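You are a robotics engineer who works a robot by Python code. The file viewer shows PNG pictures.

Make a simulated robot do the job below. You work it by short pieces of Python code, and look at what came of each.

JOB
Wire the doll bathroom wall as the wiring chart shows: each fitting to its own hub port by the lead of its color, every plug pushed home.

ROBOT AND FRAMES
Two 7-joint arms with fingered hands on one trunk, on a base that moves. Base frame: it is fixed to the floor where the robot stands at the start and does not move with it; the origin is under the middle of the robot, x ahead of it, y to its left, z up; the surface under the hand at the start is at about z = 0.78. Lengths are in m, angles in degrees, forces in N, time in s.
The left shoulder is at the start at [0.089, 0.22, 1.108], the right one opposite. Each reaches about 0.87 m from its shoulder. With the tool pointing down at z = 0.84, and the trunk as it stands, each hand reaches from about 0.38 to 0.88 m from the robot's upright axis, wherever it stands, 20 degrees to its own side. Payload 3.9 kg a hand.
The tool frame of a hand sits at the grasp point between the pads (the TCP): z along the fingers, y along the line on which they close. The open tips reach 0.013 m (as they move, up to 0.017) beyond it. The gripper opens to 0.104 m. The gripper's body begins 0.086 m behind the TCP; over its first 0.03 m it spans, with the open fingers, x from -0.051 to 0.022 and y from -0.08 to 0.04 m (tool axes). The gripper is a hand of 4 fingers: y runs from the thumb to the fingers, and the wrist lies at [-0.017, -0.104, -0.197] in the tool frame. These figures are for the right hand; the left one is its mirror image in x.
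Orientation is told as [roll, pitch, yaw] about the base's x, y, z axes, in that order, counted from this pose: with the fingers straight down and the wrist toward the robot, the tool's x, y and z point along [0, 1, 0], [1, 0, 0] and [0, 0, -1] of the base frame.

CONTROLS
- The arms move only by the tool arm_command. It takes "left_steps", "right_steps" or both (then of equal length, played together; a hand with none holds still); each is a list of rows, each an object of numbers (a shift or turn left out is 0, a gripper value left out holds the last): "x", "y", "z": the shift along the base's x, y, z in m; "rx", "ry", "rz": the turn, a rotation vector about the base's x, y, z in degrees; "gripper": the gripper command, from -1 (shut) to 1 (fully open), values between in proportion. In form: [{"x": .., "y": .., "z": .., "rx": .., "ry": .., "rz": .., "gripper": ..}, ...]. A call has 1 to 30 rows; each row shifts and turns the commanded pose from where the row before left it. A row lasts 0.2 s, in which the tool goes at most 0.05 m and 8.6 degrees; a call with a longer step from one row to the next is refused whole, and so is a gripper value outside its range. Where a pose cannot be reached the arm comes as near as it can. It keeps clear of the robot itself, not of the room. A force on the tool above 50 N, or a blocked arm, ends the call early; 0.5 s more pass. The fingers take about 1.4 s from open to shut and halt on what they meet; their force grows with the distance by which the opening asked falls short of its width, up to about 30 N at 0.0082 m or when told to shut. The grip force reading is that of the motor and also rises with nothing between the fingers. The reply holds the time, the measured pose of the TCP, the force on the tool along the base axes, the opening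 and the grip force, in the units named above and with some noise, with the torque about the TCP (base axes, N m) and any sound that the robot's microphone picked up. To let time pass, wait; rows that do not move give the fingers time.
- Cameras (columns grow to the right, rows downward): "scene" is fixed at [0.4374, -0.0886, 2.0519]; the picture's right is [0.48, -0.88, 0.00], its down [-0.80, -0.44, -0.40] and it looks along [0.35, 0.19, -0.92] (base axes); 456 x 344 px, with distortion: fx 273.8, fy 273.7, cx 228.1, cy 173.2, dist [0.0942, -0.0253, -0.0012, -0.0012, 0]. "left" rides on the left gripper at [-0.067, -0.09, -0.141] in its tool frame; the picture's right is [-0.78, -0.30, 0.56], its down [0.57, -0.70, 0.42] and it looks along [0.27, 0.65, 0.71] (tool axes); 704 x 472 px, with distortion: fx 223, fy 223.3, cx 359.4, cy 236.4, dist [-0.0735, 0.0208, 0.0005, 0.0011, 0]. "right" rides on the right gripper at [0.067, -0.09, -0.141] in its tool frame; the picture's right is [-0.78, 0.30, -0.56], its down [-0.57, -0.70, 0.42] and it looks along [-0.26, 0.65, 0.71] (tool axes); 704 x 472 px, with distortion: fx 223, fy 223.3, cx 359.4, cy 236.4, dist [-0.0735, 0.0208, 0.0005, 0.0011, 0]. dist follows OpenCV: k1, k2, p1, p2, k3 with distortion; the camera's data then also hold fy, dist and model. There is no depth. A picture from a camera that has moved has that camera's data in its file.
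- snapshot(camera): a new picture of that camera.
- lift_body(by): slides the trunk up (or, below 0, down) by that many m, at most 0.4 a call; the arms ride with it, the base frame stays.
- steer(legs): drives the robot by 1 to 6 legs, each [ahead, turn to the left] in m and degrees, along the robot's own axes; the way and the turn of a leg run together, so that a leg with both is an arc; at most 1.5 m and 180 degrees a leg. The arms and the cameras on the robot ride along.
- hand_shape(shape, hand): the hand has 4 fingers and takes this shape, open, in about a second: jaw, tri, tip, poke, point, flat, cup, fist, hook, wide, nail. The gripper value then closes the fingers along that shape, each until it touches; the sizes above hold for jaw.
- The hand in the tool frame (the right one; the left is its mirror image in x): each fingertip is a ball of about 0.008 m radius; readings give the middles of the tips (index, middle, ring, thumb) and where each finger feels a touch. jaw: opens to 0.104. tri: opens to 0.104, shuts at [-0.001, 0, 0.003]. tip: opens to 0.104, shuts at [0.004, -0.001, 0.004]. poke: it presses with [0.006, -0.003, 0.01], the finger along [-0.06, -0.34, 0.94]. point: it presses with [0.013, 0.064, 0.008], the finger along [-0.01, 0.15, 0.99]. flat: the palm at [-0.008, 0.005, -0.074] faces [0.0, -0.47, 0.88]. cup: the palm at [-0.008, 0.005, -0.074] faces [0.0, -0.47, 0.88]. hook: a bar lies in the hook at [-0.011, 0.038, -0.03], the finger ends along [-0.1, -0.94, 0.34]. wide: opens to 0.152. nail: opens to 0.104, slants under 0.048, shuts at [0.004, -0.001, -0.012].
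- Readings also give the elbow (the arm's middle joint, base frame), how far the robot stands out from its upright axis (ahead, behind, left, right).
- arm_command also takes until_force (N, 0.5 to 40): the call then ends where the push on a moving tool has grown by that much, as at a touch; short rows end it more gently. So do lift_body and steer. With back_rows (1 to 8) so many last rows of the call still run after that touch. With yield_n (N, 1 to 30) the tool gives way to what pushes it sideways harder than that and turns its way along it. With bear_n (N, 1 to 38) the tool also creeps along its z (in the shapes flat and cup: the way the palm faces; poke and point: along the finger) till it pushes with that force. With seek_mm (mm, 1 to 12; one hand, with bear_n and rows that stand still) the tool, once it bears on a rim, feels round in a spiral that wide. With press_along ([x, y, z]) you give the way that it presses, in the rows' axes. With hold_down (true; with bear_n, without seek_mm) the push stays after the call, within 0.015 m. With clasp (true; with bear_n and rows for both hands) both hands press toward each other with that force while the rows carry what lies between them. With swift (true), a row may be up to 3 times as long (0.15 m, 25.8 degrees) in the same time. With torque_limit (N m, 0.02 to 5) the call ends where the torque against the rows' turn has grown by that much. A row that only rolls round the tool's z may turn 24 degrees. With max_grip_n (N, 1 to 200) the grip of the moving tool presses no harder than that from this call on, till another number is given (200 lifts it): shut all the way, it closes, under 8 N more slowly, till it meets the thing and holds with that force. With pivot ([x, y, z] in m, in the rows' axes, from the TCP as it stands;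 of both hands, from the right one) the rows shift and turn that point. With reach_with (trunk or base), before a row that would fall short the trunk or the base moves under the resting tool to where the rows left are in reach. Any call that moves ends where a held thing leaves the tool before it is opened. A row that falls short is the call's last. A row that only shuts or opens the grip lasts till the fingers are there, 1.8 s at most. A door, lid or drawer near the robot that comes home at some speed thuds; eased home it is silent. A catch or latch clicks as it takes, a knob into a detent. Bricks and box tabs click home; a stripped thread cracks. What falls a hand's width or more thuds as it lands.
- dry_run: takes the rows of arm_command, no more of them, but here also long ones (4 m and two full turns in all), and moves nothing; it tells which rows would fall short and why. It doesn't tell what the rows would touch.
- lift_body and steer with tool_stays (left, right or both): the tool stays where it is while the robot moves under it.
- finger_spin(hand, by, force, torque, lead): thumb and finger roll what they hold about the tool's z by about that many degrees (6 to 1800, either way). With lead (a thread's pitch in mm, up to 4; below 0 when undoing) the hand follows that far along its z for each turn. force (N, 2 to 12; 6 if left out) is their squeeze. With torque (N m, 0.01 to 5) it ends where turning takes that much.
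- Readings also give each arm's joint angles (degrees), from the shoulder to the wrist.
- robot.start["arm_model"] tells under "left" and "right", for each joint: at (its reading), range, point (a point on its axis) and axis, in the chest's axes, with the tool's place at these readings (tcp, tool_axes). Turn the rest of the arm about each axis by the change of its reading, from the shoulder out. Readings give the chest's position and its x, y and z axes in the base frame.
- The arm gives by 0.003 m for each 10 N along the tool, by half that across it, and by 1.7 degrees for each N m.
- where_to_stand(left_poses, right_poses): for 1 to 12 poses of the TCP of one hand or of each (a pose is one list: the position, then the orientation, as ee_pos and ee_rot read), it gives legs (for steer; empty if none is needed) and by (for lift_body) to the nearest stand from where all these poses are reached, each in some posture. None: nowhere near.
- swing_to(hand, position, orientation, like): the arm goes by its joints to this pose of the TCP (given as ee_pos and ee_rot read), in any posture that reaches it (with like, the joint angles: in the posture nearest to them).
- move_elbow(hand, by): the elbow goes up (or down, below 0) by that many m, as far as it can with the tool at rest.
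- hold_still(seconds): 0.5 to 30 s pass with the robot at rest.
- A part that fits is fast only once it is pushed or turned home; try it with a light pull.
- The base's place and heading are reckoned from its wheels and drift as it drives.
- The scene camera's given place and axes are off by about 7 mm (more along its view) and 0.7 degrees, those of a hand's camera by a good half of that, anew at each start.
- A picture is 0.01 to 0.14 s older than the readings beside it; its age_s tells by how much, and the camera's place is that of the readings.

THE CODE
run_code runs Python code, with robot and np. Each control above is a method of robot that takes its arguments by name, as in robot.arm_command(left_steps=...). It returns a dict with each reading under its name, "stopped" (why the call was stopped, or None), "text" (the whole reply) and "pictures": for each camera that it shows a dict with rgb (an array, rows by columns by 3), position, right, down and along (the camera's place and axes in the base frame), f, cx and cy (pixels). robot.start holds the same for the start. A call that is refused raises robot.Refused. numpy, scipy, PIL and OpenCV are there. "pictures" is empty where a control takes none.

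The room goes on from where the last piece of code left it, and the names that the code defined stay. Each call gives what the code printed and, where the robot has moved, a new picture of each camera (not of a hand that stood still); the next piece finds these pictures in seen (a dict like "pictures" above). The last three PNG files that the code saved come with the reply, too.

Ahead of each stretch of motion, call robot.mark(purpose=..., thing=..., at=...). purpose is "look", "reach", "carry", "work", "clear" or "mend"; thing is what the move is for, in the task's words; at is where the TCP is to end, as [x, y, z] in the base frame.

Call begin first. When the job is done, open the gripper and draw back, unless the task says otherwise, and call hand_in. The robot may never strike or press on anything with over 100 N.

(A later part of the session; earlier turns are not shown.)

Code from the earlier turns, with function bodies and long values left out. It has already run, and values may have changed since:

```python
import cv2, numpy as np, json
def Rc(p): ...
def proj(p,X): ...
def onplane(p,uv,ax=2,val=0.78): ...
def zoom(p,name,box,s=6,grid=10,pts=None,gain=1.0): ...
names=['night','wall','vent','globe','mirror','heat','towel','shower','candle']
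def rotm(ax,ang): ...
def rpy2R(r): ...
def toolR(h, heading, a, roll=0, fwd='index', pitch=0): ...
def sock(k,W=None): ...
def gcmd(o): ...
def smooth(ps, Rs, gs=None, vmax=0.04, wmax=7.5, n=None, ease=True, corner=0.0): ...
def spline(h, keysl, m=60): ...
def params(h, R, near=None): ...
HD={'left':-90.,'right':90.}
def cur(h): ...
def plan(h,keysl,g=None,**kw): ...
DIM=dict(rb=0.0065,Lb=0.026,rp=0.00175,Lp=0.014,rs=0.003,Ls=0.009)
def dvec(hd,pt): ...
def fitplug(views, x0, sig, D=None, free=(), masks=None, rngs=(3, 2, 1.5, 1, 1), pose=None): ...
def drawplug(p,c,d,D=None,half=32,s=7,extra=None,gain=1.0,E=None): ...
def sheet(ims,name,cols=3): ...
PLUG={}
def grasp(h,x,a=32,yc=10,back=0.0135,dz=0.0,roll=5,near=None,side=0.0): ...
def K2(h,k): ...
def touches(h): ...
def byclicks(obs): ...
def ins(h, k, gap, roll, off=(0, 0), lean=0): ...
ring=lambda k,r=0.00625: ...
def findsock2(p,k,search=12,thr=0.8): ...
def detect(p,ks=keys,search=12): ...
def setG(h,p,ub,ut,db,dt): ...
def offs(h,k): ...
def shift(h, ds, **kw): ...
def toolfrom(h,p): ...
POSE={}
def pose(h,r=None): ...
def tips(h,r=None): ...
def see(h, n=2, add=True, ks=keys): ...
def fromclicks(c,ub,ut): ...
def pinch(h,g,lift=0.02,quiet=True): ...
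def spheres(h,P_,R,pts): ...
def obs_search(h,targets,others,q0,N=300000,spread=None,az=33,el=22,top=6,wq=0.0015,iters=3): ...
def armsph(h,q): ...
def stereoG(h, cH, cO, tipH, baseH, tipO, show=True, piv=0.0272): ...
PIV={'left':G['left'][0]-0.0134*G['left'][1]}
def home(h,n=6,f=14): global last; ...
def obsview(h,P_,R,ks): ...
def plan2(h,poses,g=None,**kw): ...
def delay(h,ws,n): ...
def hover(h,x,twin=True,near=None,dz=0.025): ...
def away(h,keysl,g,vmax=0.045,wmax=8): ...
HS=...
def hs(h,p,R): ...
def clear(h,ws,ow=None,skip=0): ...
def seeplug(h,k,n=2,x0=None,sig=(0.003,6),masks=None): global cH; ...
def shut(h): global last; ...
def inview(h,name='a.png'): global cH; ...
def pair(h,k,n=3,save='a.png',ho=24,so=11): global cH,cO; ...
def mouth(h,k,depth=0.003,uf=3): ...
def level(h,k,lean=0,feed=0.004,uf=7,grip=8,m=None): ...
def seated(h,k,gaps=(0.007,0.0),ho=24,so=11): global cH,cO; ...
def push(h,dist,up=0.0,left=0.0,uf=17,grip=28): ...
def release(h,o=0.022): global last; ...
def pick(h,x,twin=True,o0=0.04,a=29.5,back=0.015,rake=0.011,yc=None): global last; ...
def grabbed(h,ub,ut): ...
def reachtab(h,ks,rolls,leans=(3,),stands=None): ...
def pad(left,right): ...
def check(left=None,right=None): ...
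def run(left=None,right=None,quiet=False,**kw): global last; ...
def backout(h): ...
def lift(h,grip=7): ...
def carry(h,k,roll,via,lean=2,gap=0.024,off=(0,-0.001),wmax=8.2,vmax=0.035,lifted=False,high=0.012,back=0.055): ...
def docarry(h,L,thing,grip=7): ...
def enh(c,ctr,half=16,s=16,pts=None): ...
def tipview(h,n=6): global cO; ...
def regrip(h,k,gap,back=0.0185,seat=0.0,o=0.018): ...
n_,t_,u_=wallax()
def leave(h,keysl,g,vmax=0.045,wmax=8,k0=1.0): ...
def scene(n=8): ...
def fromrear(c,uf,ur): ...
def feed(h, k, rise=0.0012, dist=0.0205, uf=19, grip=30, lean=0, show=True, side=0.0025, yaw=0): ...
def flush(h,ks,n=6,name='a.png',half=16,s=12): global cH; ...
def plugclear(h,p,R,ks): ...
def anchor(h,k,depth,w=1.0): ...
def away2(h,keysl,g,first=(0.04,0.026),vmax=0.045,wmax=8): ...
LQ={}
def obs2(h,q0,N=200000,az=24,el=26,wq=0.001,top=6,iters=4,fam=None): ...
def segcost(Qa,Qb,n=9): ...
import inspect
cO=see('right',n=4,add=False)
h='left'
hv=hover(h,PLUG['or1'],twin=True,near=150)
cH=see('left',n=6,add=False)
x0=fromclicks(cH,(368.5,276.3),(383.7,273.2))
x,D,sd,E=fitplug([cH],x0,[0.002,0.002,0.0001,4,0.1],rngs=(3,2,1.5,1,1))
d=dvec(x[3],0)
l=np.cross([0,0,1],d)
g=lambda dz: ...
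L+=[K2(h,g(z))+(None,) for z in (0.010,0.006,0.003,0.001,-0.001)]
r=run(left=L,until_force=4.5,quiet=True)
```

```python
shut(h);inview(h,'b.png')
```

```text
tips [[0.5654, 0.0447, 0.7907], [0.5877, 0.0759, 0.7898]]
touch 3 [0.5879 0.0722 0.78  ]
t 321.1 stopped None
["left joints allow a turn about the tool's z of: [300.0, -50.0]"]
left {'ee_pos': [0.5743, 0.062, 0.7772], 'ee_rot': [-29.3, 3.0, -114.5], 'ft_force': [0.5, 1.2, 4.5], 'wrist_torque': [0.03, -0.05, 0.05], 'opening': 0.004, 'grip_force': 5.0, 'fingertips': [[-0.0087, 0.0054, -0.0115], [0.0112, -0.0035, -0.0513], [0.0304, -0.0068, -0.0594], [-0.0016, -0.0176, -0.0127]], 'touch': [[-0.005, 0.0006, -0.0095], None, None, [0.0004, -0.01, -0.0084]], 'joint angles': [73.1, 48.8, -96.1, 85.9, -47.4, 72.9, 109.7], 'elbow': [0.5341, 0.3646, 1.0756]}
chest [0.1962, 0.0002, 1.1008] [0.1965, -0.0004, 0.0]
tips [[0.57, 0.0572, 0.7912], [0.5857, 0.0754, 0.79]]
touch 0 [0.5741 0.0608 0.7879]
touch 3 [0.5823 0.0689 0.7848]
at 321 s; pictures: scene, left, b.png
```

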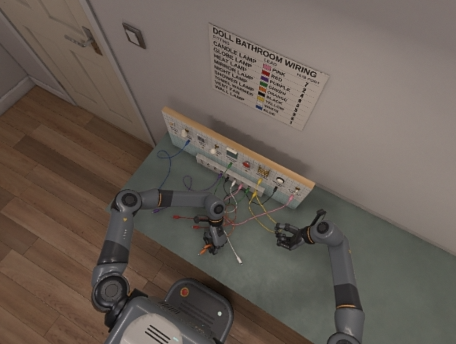

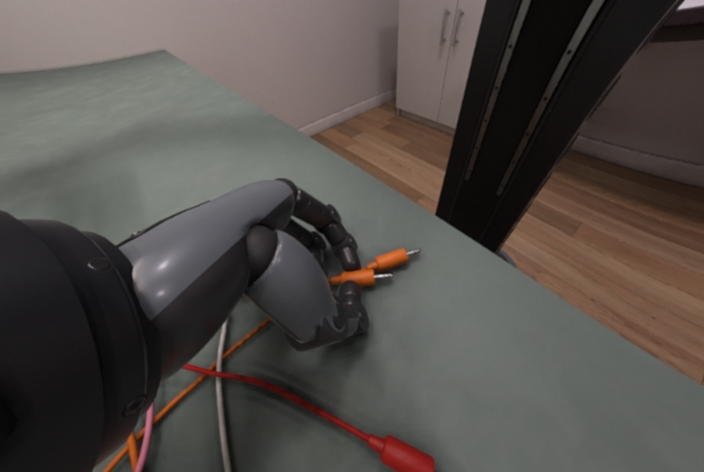

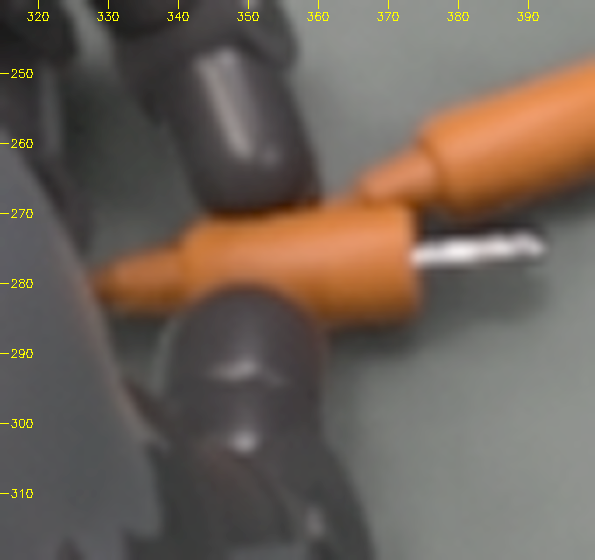

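```python
grabbed(h,(373.6,276.4),(392.5,274.5))
robot.mark(purpose='carry',thing='orange lead plug to hub port 3',at=[0.87,0.214,0.80])
lift(h)
```

```text
a_eff 30.1 skew 14.0 [-0.017  -0.0082 -0.0003]
None 0.0028 3.4 [[-0.0047, 0.0006, -0.0088], None, None, [-0.0009, -0.0101, -0.0094]]
at 323 s; pictures: scene, left, a.png
```

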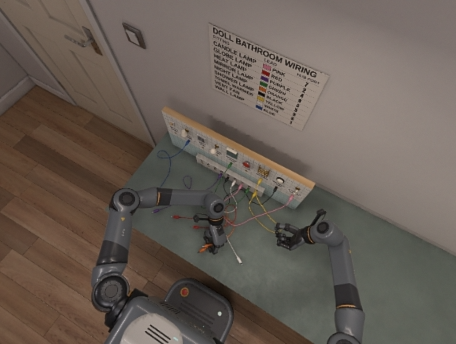

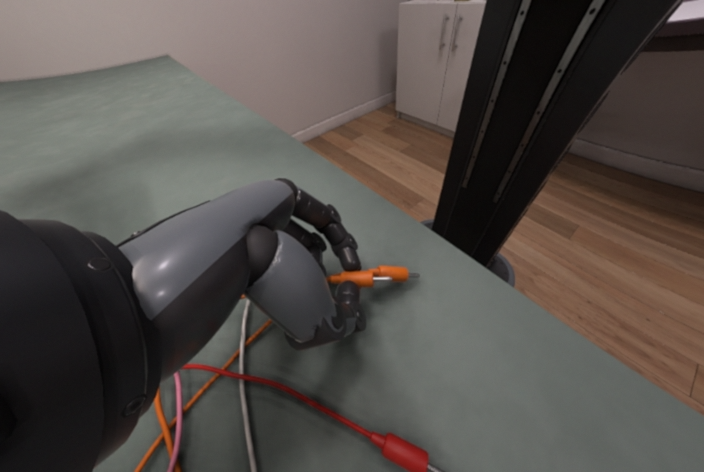

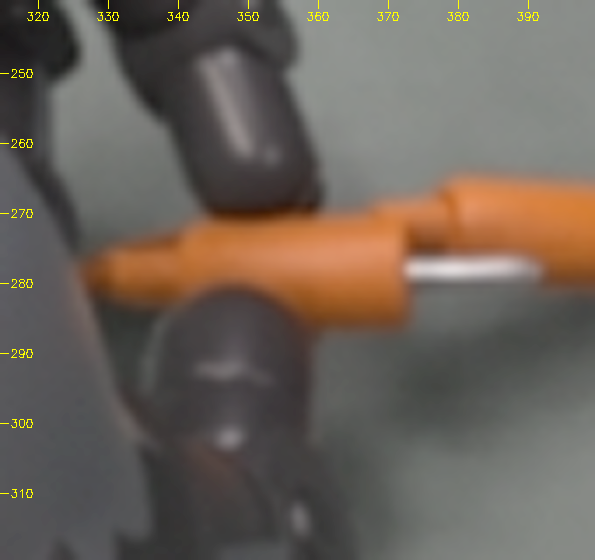

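```python
cO=see('right',n=4,add=False);cS=scene()
x2=fromrear(cH,(408,274.5),(379,271.5));print(x2)
sheet([zoom(cO,None,(290,240,380,320),8,gain=1.4,pts=proj(cO,[x2[:3],x2[:3]+[0,0,0.02]])),zoom(cS,None,(185,230,230,270),16,gain=1.3,grid=5,pts=proj(cS,[x2[:3],x2[:3]+[0,0,0.02]]))],'a.png')
sheet([drawplug(cH,x2[:3],dvec(x2[3],0),half=45,s=8,gain=1.3)],'b.png')
```

```text
[5.33390910e-01 8.60972415e-02 7.86200000e-01 1.28017889e+02
 0.00000000e+00]
at 323 s; pictures: a.png, b.png
```

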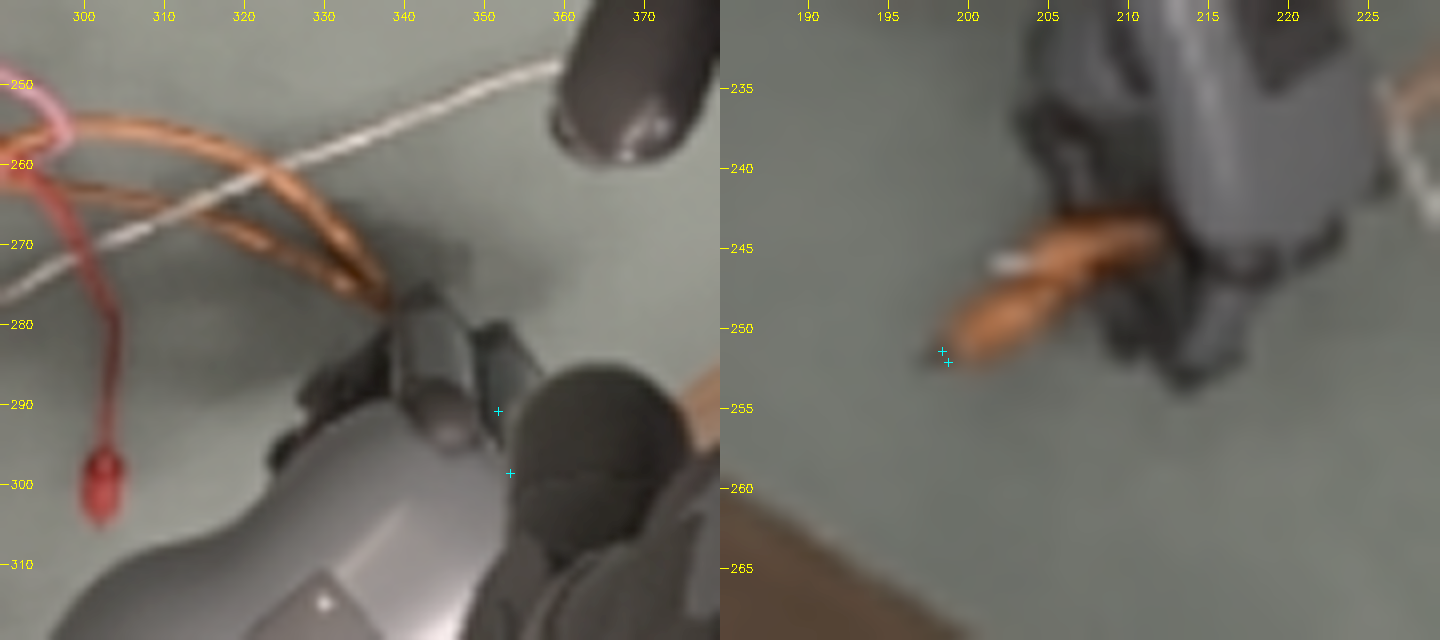

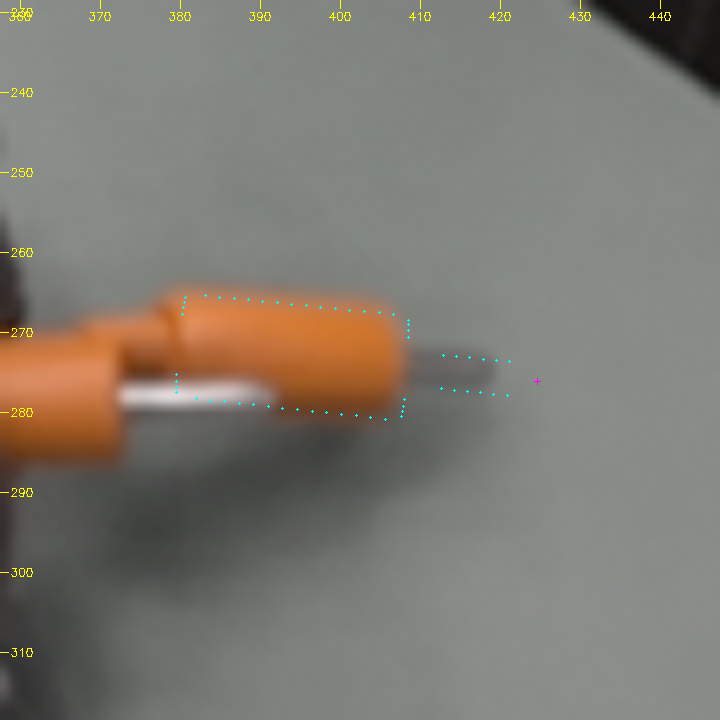

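```python
p,R=pose(h)
robot.mark(purpose='mend',thing='orange plug, twin cord caught in the pinch',at=[float(v) for v in p+[0,0,-0.022]])
r=run(left=[(p+[0,0,z],R,-1) for z in (-0.009,-0.017,-0.0215)],until_force=3,max_grip_n=7,quiet=True);print(r['stopped'],r['left_ft_force']);touches(h)
p,R=pose(h)
r=run(left=[(p,R,gcmd(0.028)),(p+[0,0,0.003],R,None),(p+[0,0,0.015],R,None)],quiet=True);touches(h)
cH=see(h,n=4,add=False);zoom(cH,'a.png',(320,235,440,315),9,gain=1.3,grid=5);
```

```text
stopped in row 3 (left hand): the force on the tool changed by as much as was asked; the commanded pose now lies on the row's line, as far along as the tool got [-0.5, 0.9, 1.0]
tips [[0.5701, 0.0562, 0.7892], [0.5865, 0.0725, 0.7899]]
touch 0 [0.5745 0.0599 0.7866]
touch 3 [0.583  0.0676 0.7858]
tips [[0.5636, 0.0417, 0.8068], [0.5886, 0.0775, 0.8057]]
at 326 s; pictures: scene, left, a.png
```

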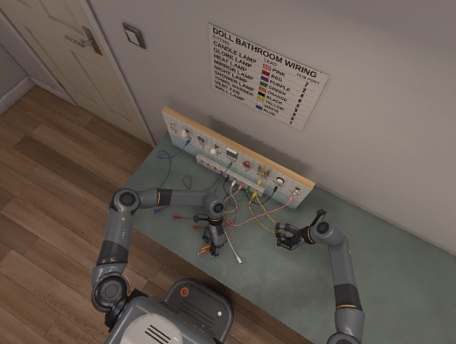

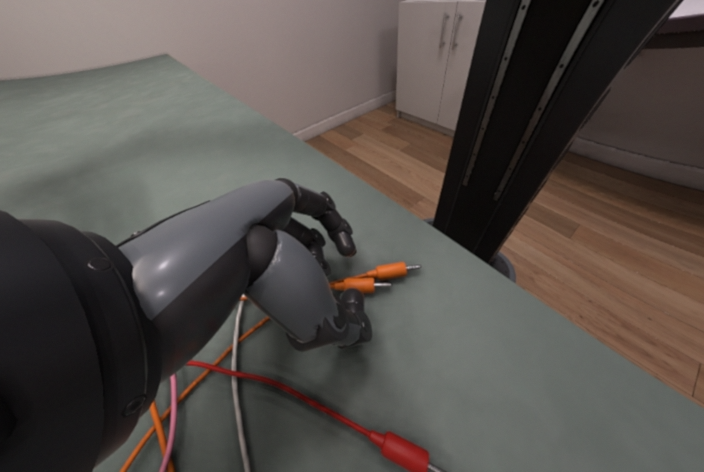

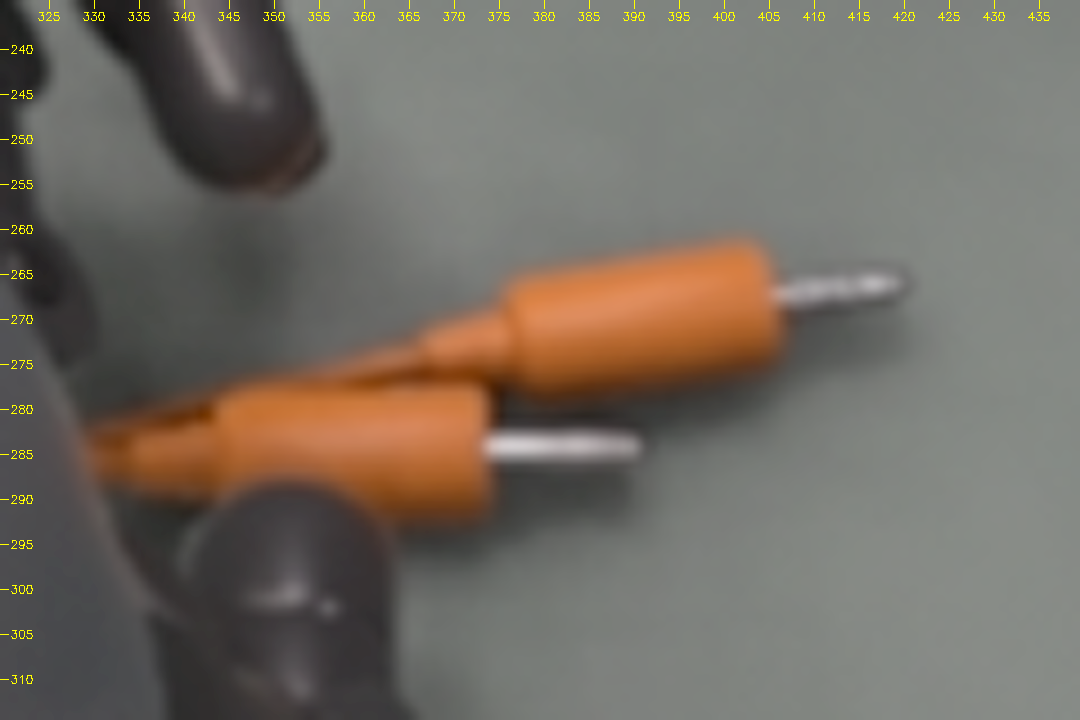

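```python
x1=fromclicks(cH,(373.5,284.3),(390.8,284.3));x2=fromclicks(cH,(405.5,267.8),(421,266));x2[3]=fromrear(cH,(405.5,267.8),(377,272))[3];PLUG['or1']=x1;PLUG['or2']=x2;print(x1.round(4),x2.round(4))
g=lambda dz:grasp(h,x2,a=29.5,yc=11,back=0.005,dz=0.002+dz,roll=3,near=HD[h])
p,R=K2(h,g(0));tp=p+R@np.array([-0.001,-0.021,-0.013]);print('thumb to or1 pin tip',np.linalg.norm((tp-x1[:3]-dvec(x1[3],0)*DIM['Lp'])[:2]))
L=plan(h,[g(0.012),g(0.004)],vmax=0.014,ease=False);L=[(p,R,gcmd(0.023)) for p,R,_ in L]+[K2(h,g(z))+(None,) for z in (0.001,-0.001)]
robot.mark(purpose='mend',thing='twin orange plug, to move it aside',at=[float(v) for v in L[-1][0]])
r=run(left=L,until_force=4.5,quiet=True);print(len(L),r['stopped'],r['left_opening']);touches(h)
T=tips(h)
if max(T[0,2],T[3,2])<0.7935: shut(h)
cH=see(h,add=False);zoom(cH,'a.png',(290,235,400,320),9,gain=1.3,grid=5);
```

```text
[5.629000e-01 7.420000e-02 7.862000e-01 1.351857e+02 0.000000e+00] [5.332000e-01 8.230000e-02 7.862000e-01 1.443195e+02 0.000000e+00]
thumb to or1 pin tip 0.01209295271389651
6 stopped in row 6 (left hand): the force on the tool changed by as much as was asked; the commanded pose now lies on the row's line, as far along as the tool got 0.0221
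tips [[0.5232, 0.0606, 0.795], [0.546, 0.0922, 0.7936]]
touch 2 [0.5751 0.0579 0.7906]
at 329 s; pictures: scene, left, a.png
```

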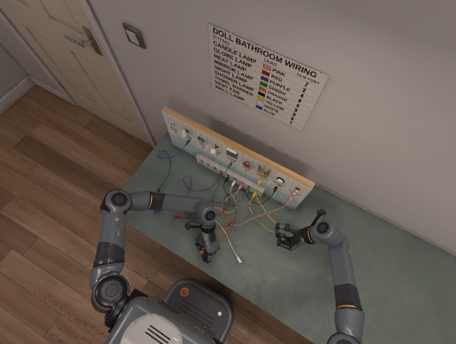

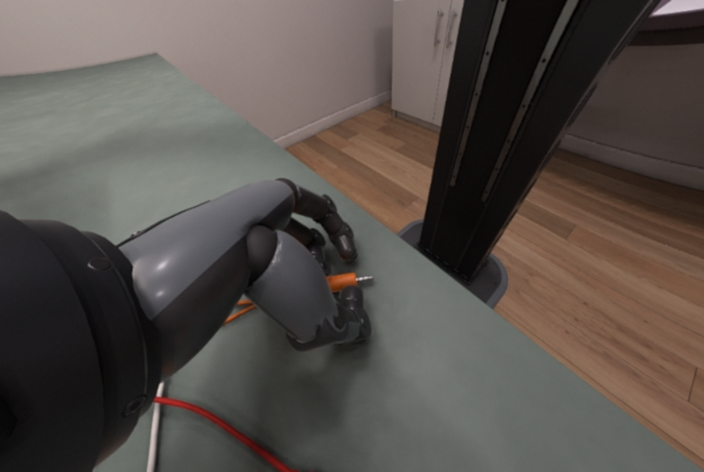

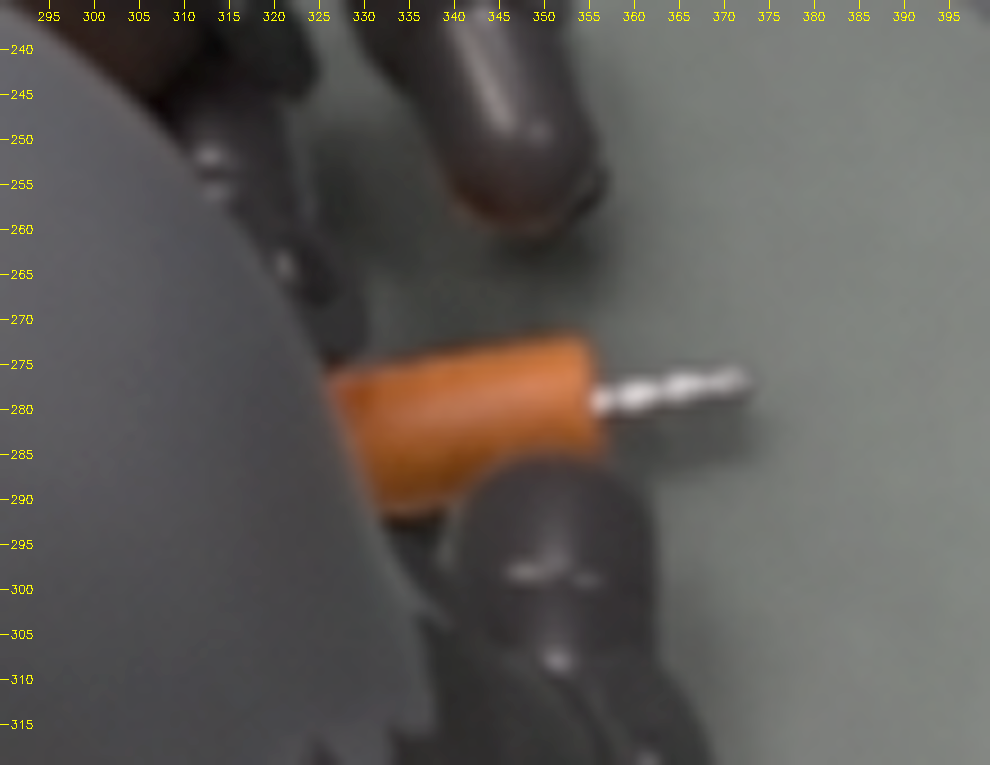

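```python
x2=fromclicks(cH,(355.3,279.3),(372.8,276.5));x2[3]=144;print(x2.round(4));PLUG['or2']=x2
g=lambda dz,a:grasp(h,x2,a=a,yc=11,back=0.006,dz=0.002+dz,roll=3,near=HD[h])
L=[K2(h,g(z,a))+(None,) for z,a in ((0.0035,25),(0.0025,20),(0.0005,19),(-0.001,19))]
r=run(left=L,until_force=4.5,quiet=True);print(len(L),r['stopped'],r['left_opening']);touches(h)
T=tips(h)
if max(T[0,2],T[3,2])<0.7935: shut(h)
cH=see(h,add=False);zoom(cH,'a.png',(290,235,400,320),9,gain=1.3,grid=5);
```

```text
[5.350e-01 8.100e-02 7.862e-01 1.440e+02 0.000e+00]
4 None 0.0221
tips [[0.5291, 0.0616, 0.7906], [0.5524, 0.093, 0.7907]]
tips [[0.5279, 0.0606, 0.7888], [0.5512, 0.092, 0.7889]]
touch 0 [0.5323 0.0642 0.779 ]
touch 3 [0.5512 0.0855 0.7792]
t 331.6 stopped None
["left joints allow a turn about the tool's z of: [300.0, -40.0]"]
left {'ee_pos': [0.5408, 0.0757, 0.7756], 'ee_rot': [-19.5, 3.3, -114.9], 'ft_force': [-0.2, 1.5, 4.5], 'wrist_torque': [0.03, -0.04, 0.05], 'opening': 0.0062, 'grip_force': 4.6, 'fingertips': [[-0.0074, 0.0085, -0.0106], [0.0111, -0.0032, -0.0465], [0.0293, -0.0068, -0.0543], [-0.0007, -0.0146, -0.0138]], 'touch': [[-0.0058, 0.0029, -0.0088], None, None, [0.0021, -0.0098, -0.0069]], 'joint angles': [71.5, 59.7, -95.0, 102.3, -55.0, 62.3, 110.0], 'elbow': [0.5042, 0.4075, 1.0942]}
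chest [0.1961, 0.0003, 1.1009] [0.1965, -0.0004, 0.0]
tips [[0.5338, 0.0688, 0.7876], [0.5502, 0.0866, 0.7897]]
touch 0 [0.537  0.0736 0.7856]
touch 3 [0.5487 0.0825 0.782 ]
at 332 s; pictures: scene, left, a.png
```

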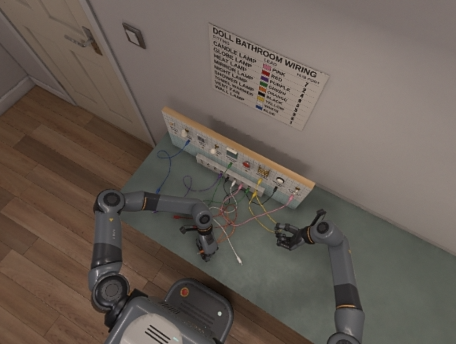

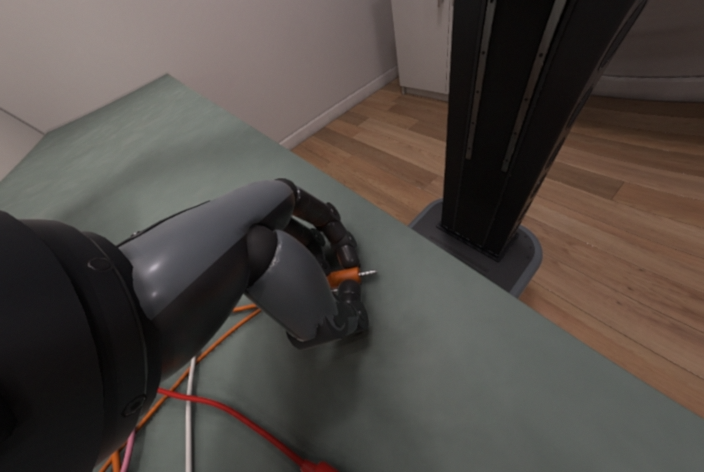

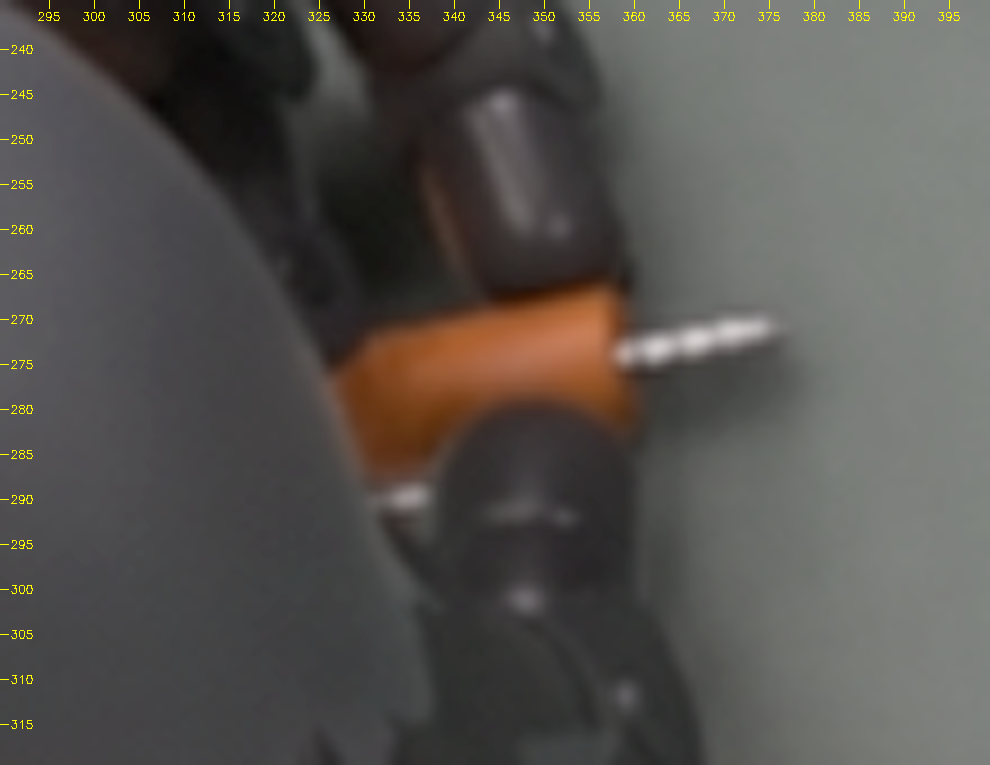

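```python
p0,R0=pose(h);piv=p0+R0@PIV[h];k=cur(h);print(piv,k)
def at(q,hd,dz): R=toolR(h,hd,k[2],k[3]);return (np.r_[q,piv[2]+dz]-R@PIV[h],hd,k[2],k[3])
ks=[at(piv[:2]+[-0.004,0.001],k[1],0.004),at([0.524,0.058],k[1]+8,0.006),at([0.529,0.028],k[1]+26,0.006),at([0.541,0.008],k[1]+42,0.003)]
L=[K2(h,ks[0])+(-1,)]
ps,Rs=spline(h,ks);L+=[(a,b,-1) for a,b,_ in smooth(ps,Rs,vmax=0.016,wmax=7)]
e=K2(h,at([0.541,0.008],k[1]+42,0.0012));L+=[e+(-1,),e+(gcmd(0.023),)]
print(len(L),check(left=L))
robot.mark(purpose='mend',thing='twin orange plug, laid aside',at=[float(v) for v in e[0]])
r=run(left=L,max_grip_n=6);touches(h)
cH=see(h,add=False);cS=scene()
zoom(cS,'a.png',(180,215,250,275),14,gain=1.3,grid=5);
```

```text
[0.54174349 0.07759633 0.78592289] (array([0.54036487, 0.07649497, 0.7750741 ]), np.float64(155.12159258029772), np.float64(19.43125362200466), np.float64(-3.2814103910747057))
11 every row is in reach
t 335.1 stopped None
["left joints allow a turn about the tool's z of: [340.0, -10.0]"]
left {'ee_pos': [0.5407, 0.0078, 0.7756], 'ee_rot': [-19.4, 2.8, -73.1], 'ft_force': [0.4, 0.4, 0.8], 'wrist_torque': [0.01, 0.02, 0.01], 'opening': 0.0253, 'grip_force': 5.5, 'fingertips': [[-0.0087, 0.017, -0.0123], [0.0106, -0.003, -0.0478], [0.0297, -0.0068, -0.0554], [-0.0001, -0.0209, -0.0142]], 'joint angles': [74.5, 62.9, -100.4, 113.7, -65.1, 29.6, 154.5], 'elbow': [0.4981, 0.4171, 1.1069]}
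chest [0.1965, 0.0003, 1.1008] [0.1965, -0.0004, 0.0]
tips [[0.529, 0.0151, 0.7936], [0.5638, 0.0012, 0.7833]]
at 336 s; pictures: scene, left, a.png
```

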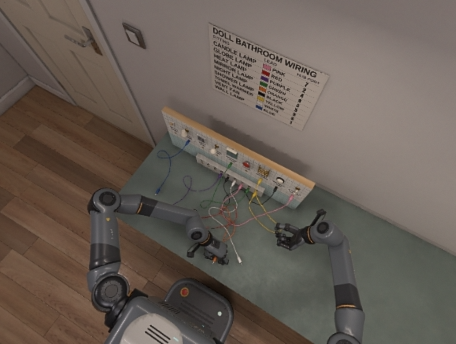

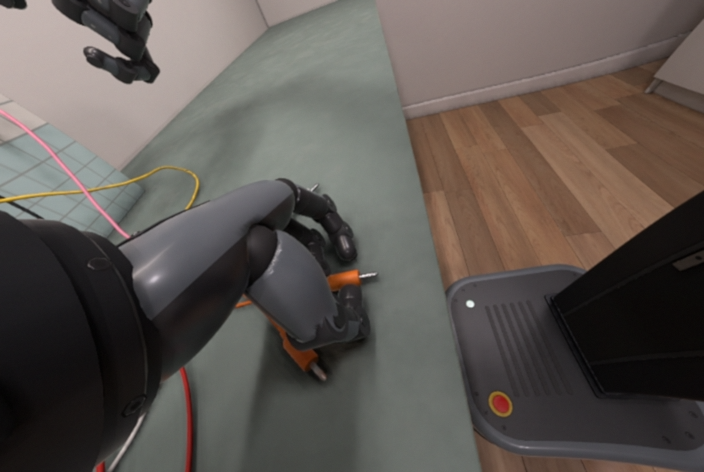

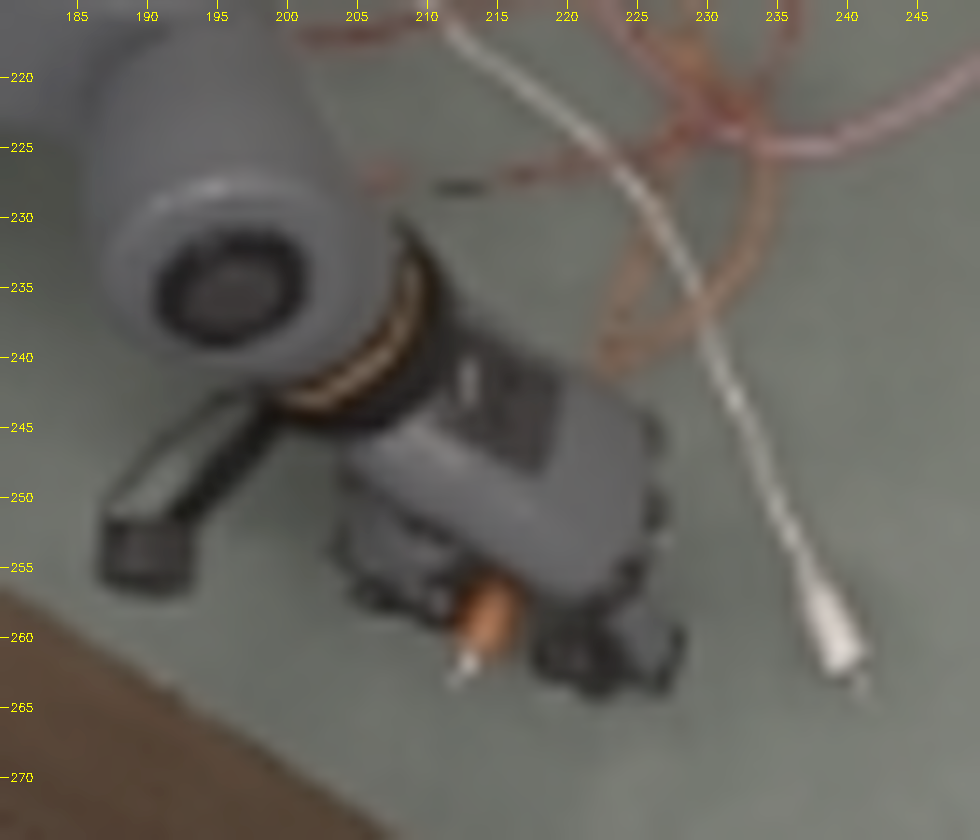

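```python
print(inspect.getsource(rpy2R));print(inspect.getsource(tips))
R0=np.array([[0,1,0],[1,0,0],[0,0,-1.]]).T
import types,builtins
used=set()
for nm,f in list(globals().items()):
    if isinstance(f,types.FunctionType) and f.__globals__ is globals():
        def names(c):
            s=set(c.co_names)
            for k_ in c.co_consts:
                if isinstance(k_,types.CodeType): s|=names(k_)
            return s
        import dis
        def gl(c):
            s={i.argval for i in dis.get_instructions(c) if i.opname=='LOAD_GLOBAL'}
            for k_ in c.co_consts:
                if isinstance(k_,types.CodeType): s|=gl(k_)
            return s
        for v in gl(f.__code__):
            if v in globals() and not isinstance(globals()[v],(types.FunctionType,types.ModuleType,type)): used.add((v,nm))
from collections import defaultdict
dd_=defaultdict(list)
for v,nm in used: dd_[v].append(nm)
print({v:n[:4] for v,n in dd_.items()})
POSE.pop('left',None);cH=see(h,n=4,add=False);touches(h)
zoom(cH,'a.png',(260,250,400,400),7,gain=1.4,grid=10);
```

```text
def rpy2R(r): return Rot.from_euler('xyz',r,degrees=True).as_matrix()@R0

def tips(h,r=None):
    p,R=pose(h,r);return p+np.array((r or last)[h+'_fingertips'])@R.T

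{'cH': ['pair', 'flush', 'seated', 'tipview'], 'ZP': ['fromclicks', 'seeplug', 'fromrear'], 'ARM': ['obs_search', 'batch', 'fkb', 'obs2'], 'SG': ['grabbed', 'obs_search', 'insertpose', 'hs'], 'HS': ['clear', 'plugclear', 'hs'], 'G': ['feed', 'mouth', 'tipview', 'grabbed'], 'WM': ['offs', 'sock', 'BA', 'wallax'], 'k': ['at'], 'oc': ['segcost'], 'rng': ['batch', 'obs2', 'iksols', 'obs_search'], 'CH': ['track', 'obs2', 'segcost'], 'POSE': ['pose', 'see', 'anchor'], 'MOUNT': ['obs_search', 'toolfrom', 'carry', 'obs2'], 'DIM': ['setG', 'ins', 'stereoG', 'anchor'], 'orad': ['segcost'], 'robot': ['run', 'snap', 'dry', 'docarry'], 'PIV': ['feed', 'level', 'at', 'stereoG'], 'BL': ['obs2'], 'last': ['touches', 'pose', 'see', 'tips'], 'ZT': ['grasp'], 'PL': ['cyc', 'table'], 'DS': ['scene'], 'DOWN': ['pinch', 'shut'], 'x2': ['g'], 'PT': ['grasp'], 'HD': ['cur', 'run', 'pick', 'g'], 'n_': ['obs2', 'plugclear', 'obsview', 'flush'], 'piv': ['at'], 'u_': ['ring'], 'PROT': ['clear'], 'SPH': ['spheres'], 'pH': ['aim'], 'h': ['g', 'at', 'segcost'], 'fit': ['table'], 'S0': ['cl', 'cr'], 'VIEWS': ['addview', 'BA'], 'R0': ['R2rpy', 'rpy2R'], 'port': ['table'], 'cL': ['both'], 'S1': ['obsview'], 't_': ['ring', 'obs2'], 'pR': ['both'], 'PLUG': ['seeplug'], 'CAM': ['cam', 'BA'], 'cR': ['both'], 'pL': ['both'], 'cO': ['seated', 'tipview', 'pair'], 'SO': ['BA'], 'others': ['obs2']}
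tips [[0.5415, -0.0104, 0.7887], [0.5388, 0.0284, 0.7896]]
at 336 s; pictures: a.png
```

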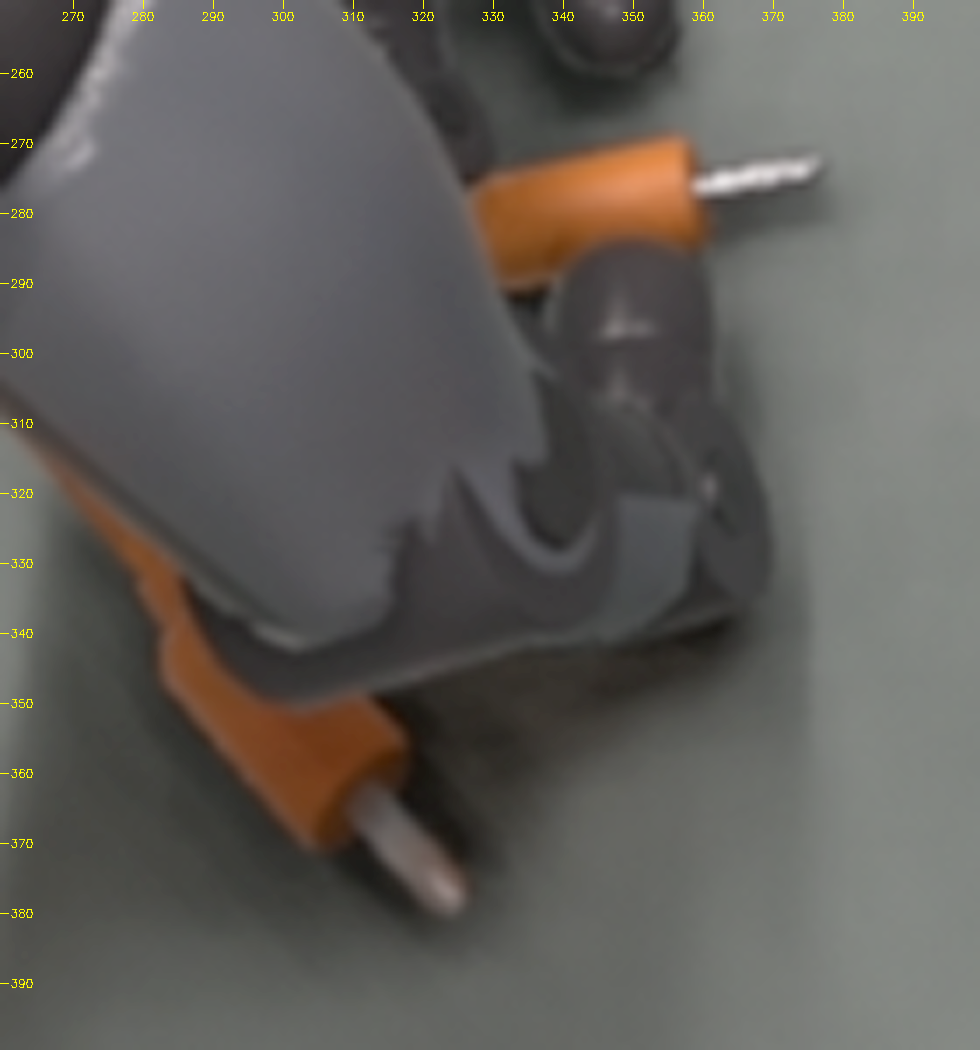

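```python
PLUG['or1']=fromclicks(cH,(311,364),(325,379.5));PLUG['or2']=fromclicks(cH,(358.8,276.4),(377,273.3));print(PLUG['or1'].round(4),PLUG['or2'].round(4))
HD[h]=params(h,pose(h)[1],197)[0];kc=cur(h)
hv=hover(h,PLUG['or1'],twin=False,near=150,dz=0.018)
L=plan(h,[(kc[0]+[0,0,0.022],)+kc[1:],(hv[0]+[0,0,0.008],)+hv[1:],hv],vmax=0.025,wmax=8);print(len(L),check(left=L))
robot.mark(purpose='reach',thing='orange lead plug',at=[float(v) for v in hv[0]])
r=run(left=L)
cH=see(h,n=4,add=False);zoom(cH,'a.png',(310,235,410,320),10,gain=1.4,grid=5,pts=proj(cH,PLUG['or1'][:3]));
```

```text
[5.661000e-01 6.750000e-02 7.862000e-01 1.383907e+02 0.000000e+00] [ 5.330000e-01  1.120000e-02  7.862000e-01 -1.782862e+02  0.000000e+00]
8 every row is in reach
t 337.8 stopped None
["left joints allow a turn about the tool's z of: [290.0, -50.0]"]
left {'ee_pos': [0.5751, 0.0556, 0.7953], 'ee_rot': [-29.6, 3.0, -120.5], 'ft_force': [0.2, 0.1, -0.5], 'wrist_torque': [0.01, 0.02, 0.02], 'opening': 0.0243, 'grip_force': 0.1, 'fingertips': [[-0.0089, 0.0172, -0.0127], [0.0108, -0.0029, -0.0451], [0.0298, -0.0075, -0.0538], [-0.0001, -0.0209, -0.0142]], 'joint angles': [74.6, 46.4, -94.2, 84.7, -48.6, 78.1, 108.9], 'elbow': [0.5422, 0.3473, 1.0802]}
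chest [0.1965, 0.0003, 1.1008] [0.1965, -0.0004, 0.0]
at 338 s; pictures: scene, left, a.png
```

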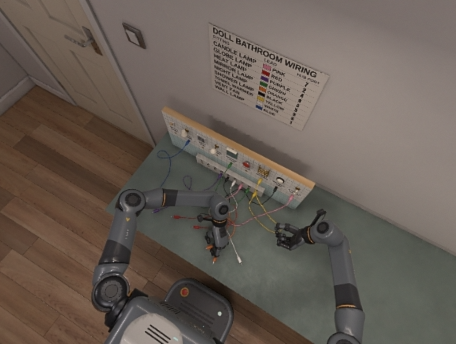

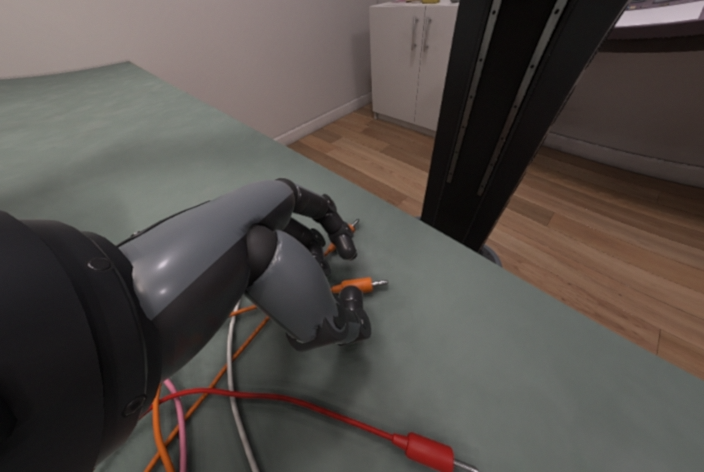

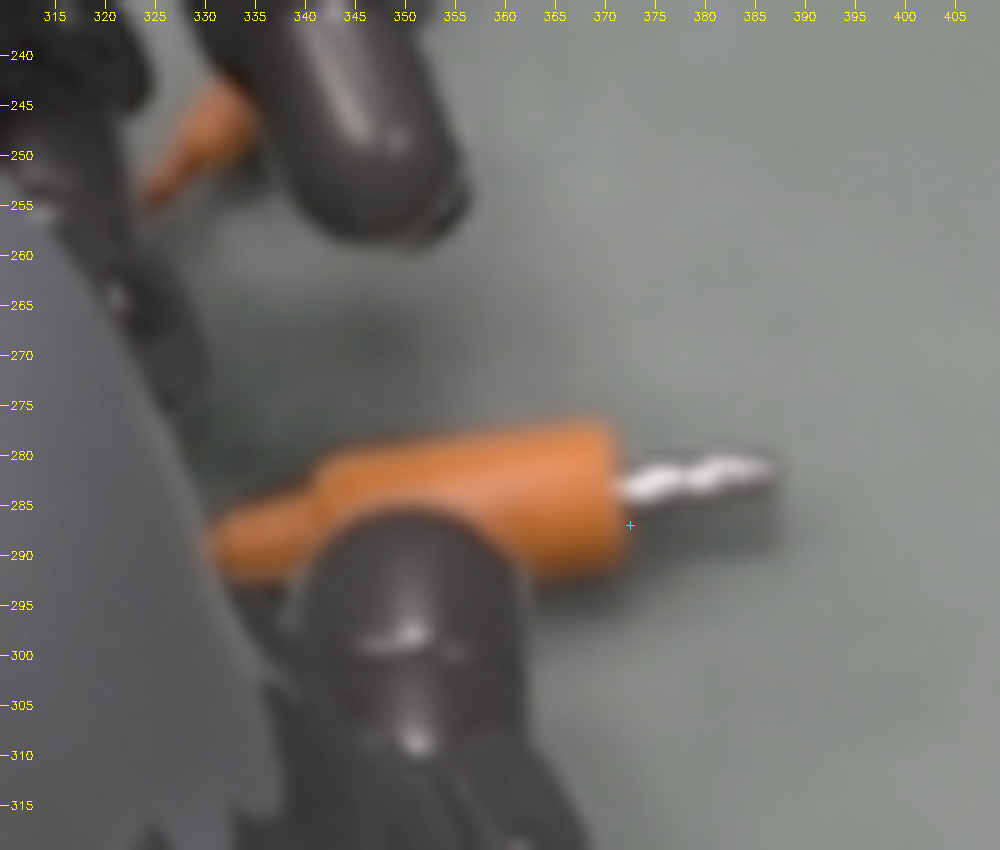

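```python
x=fromclicks(cH,(371.2,283.9),(387.6,281.3));print(x.round(4));PLUG['or1']=x
ok=pick(h,x,twin=False,back=0.016,a=28)
if ok: shut(h)
inview(h)
```

```text
[5.647000e-01 6.490000e-02 7.862000e-01 1.393854e+02 0.000000e+00]
None 0.0243
tips [[0.5642, 0.0383, 0.7901], [0.5904, 0.0674, 0.7896]]
tips [[0.5643, 0.0385, 0.7898], [0.5905, 0.0676, 0.7892]]
t 341.6 stopped None
["left joints allow a turn about the tool's z of: [290.0, -50.0]"]
left {'ee_pos': [0.575, 0.0531, 0.7756], 'ee_rot': [-27.9, 3.4, -119.5], 'ft_force': [0.2, 1.6, 3.4], 'wrist_torque': [-0.03, -0.08, 0.02], 'opening': 0.0059, 'grip_force': 4.9, 'fingertips': [[-0.0086, 0.0067, -0.0119], [0.0118, -0.0035, -0.0505], [0.0303, -0.0066, -0.0583], [-0.0007, -0.0151, -0.0144]], 'touch': [[-0.0051, 0.0016, -0.0101], None, None, [0.0004, -0.0083, -0.0084]], 'joint angles': [73.2, 46.3, -94.7, 84.6, -50.1, 75.3, 108.1], 'elbow': [0.5357, 0.3539, 1.0746]}
chest [0.1963, 0.0002, 1.1008] [0.1965, -0.0004, 0.0]
tips [[0.5695, 0.0475, 0.7897], [0.5874, 0.0625, 0.7895]]
touch 0 [0.5741 0.051  0.7868]
touch 3 [0.5826 0.0578 0.7833]
at 342 s; pictures: scene, left, a.png
```

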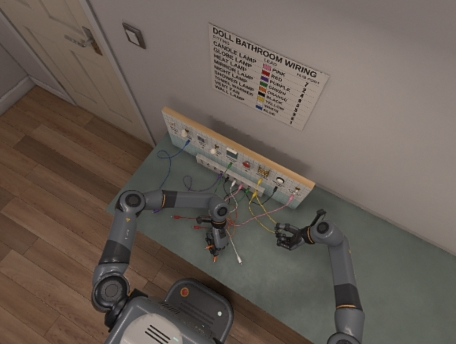

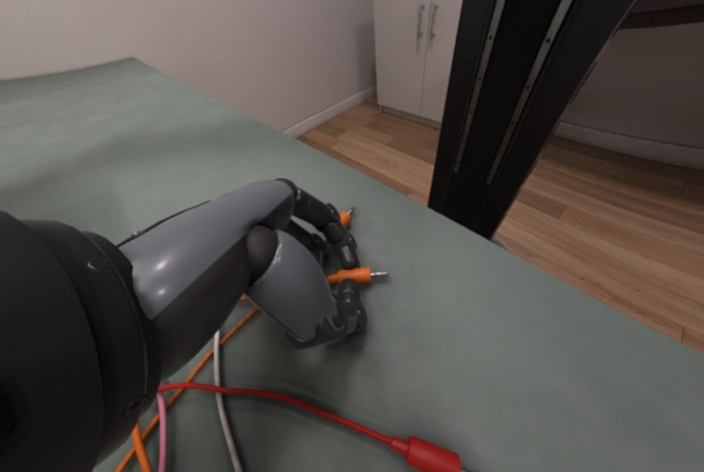

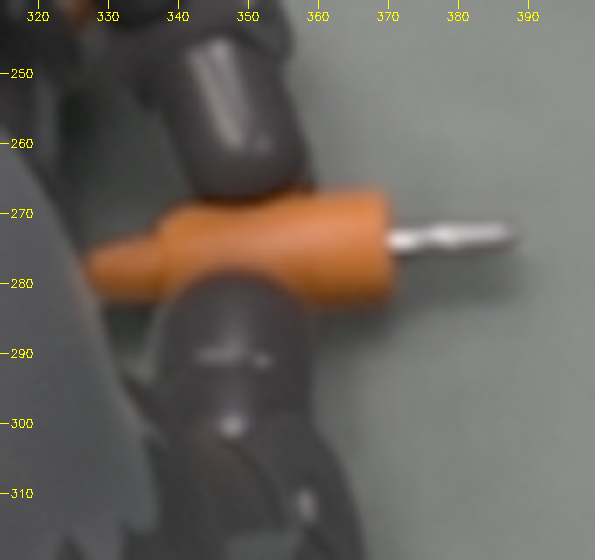

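```python
grabbed(h,(370,274.5),(388.6,272.9))
GLB=sock('f3')-0.025*n_;GLB[2]=1.0205
def globeclear(h,p,R):
    C=hs(h,p,R);return round(((np.linalg.norm(C-GLB,axis=1)-HS[:,3]).min()-0.0145)*1e3)
for roll in (20,24,28):
    for gap,lean,dz in ((0.011,3,-0.004),(0.011,5,-0.004),(-0.003,7,0.002),(-0.003,10,0.002),(-0.003,12,0.002)):
        p,R=ins(h,'h3',gap,roll,lean=lean if gap>0 else 0)
        if gap<0:
            pv=p+R@PIV[h];hu=-R[:,2]-n_*(-R[:,2]@n_);hu/=np.linalg.norm(hu);Q=rotm(np.cross(hu,n_),-np.radians(lean));R=Q@R;p=pv-R@PIV[h]
        p=p+[0,0,dz];print(roll,gap,lean,'globe',globeclear(h,p,R),plugclear(h,p,R,['h4']),'table',round(((hs(h,p,R)[:,2]-HS[:,3]).min()-0.78)*1e3))
cO=see('right',n=2,add=False)
pr,Rr=pose('right')
for sh in ((0,0,0),(-0.04,0,0),(-0.05,0.02,0.0),(-0.06,0.03,0.0)):
    print(sh);obsview('right',pr+sh,Rr,('f0','f2','f3','f5','h1','h3'))
    C=hs('right',pr+sh,Rr);print({k:round((np.linalg.norm(C[:,None]-armsph('left',q)[0][None],axis=2)-HS[:,3][:,None]-armsph('left',q)[1][None]).min()*1e3) for k,q in LQ.items()})
```

```text
a_eff 28.9 skew 15.6 [-0.0155 -0.0061 -0.002 ]
20 0.011 3 globe 18 {'h4': -2} table 15
20 0.011 5 globe 21 {'h4': -3} table 12
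20 -0.003 7 globe 13 {'h4': 5} table 19
20 -0.003 10 globe 17 {'h4': 6} table 17
20 -0.003 12 globe 20 {'h4': 6} table 15
24 0.011 3 globe 7 {'h4': 0} table 12
24 0.011 5 globe 11 {'h4': -1} table 11
24 -0.003 7 globe 2 {'h4': 8} table 18
24 -0.003 10 globe 6 {'h4': 8} table 16
24 -0.003 12 globe 11 {'h4': 8} table 14
28 0.011 3 globe 0 {'h4': 3} table 9
28 0.011 5 globe 4 {'h4': 2} table 8
28 -0.003 7 globe -7 {'h4': 11} table 16
28 -0.003 10 globe -1 {'h4': 11} table 15
28 -0.003 12 globe 4 {'h4': 11} table 13
right sockets {'f3': np.float64(0.0)} shift mm [ 0.  -0.1  0.1]
(0, 0, 0)
f0 [ 71. 425.] px/mm up 0.98 along 1.02 az 6 el 8
f2 [ 71. 404.] px/mm up 1.13 along 1.21 az 7 el 11
f3 [ 71. 390.] px/mm up 1.22 along 1.35 az 8 el 13
f5 [ 70. 345.] px/mm up 1.46 along 1.76 az 11 el 18
h1 [137. 323.] px/mm up 0.57 along 0.69 az 5 el 22
h3 [142. 305.] px/mm up 0.60 along 0.74 az 5 el 25
{'or1': 194, 'or2': 232, 'red1': 323, 'red2': 218, 'pur2': 458, 'blue2': 526, 'wh1': 141, 'h3': 244, 'h2': 308, 'h1': 346, 'f5': 101, 'f3': 233, 'f2': 305, 'f0': 452}
(-0.04, 0, 0)
f0 [ 25. 435.] px/mm up 1.28 along 1.35 az 9 el 8
f2 [ 15. 414.] px/mm up 1.55 along 1.72 az 11 el 11
f3 [  7. 399.] px/mm up 1.75 along 2.01 az 13 el 13
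f5 [-21. 350.] px/mm up 2.42 along 3.09 az 18 el 18
h1 [108. 321.] px/mm up 0.64 along 0.79 az 9 el 22
h3 [111. 302.] px/mm up 0.67 along 0.86 az 10 el 25
{'or1': 186, 'or2': 213, 'red1': 326, 'red2': 222, 'pur2': 454, 'blue2': 527, 'wh1': 121, 'h3': 251, 'h2': 315, 'h1': 352, 'f5': 118, 'f3': 244, 'f2': 314, 'f0': 459}
(-0.05, 0.02, 0.0)
f0 [  9. 436.] px/mm up 1.42 along 1.52 az 10 el 9
f2 [ -7. 414.] px/mm up 1.79 along 2.02 az 13 el 11
f3 [-20. 398.] px/mm up 2.07 along 2.42 az 15 el 13
f5 [-66. 343.] px/mm up 3.17 along 4.17 az 21 el 19
h1 [100. 316.] px/mm up 0.67 along 0.84 az 10 el 23
h3 [102. 295.] px/mm up 0.70 along 0.93 az 12 el 26
{'or1': 165, 'or2': 193, 'red1': 308, 'red2': 205, 'pur2': 434, 'blue2': 508, 'wh1': 103, 'h3': 235, 'h2': 297, 'h1': 335, 'f5': 111, 'f3': 230, 'f2': 298, 'f0': 442}
(-0.06, 0.03, 0.0)
f0 [ -8. 439.] px/mm up 1.58 along 1.71 az 11 el 9
f2 [-31. 416.] px/mm up 2.05 along 2.34 az 14 el 11
f3 [-49. 400.] px/mm up 2.44 along 2.90 az 16 el 13
f5 [-122.  341.] px/mm up 4.23 along 5.64 az 23 el 20
h1 [ 91. 313.] px/mm up 0.70 along 0.90 az 12 el 23
h3 [ 92. 290.] px/mm up 0.74 along 0.99 az 13 el 27
{'or1': 154, 'or2': 181, 'red1': 300, 'red2': 198, 'pur2': 423, 'blue2': 498, 'wh1': 92, 'h3': 229, 'h2': 290, 'h1': 327, 'f5': 111, 'f3': 225, 'f2': 293, 'f0': 435}
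at 342 s; pictures: none, as the robot has not moved
```

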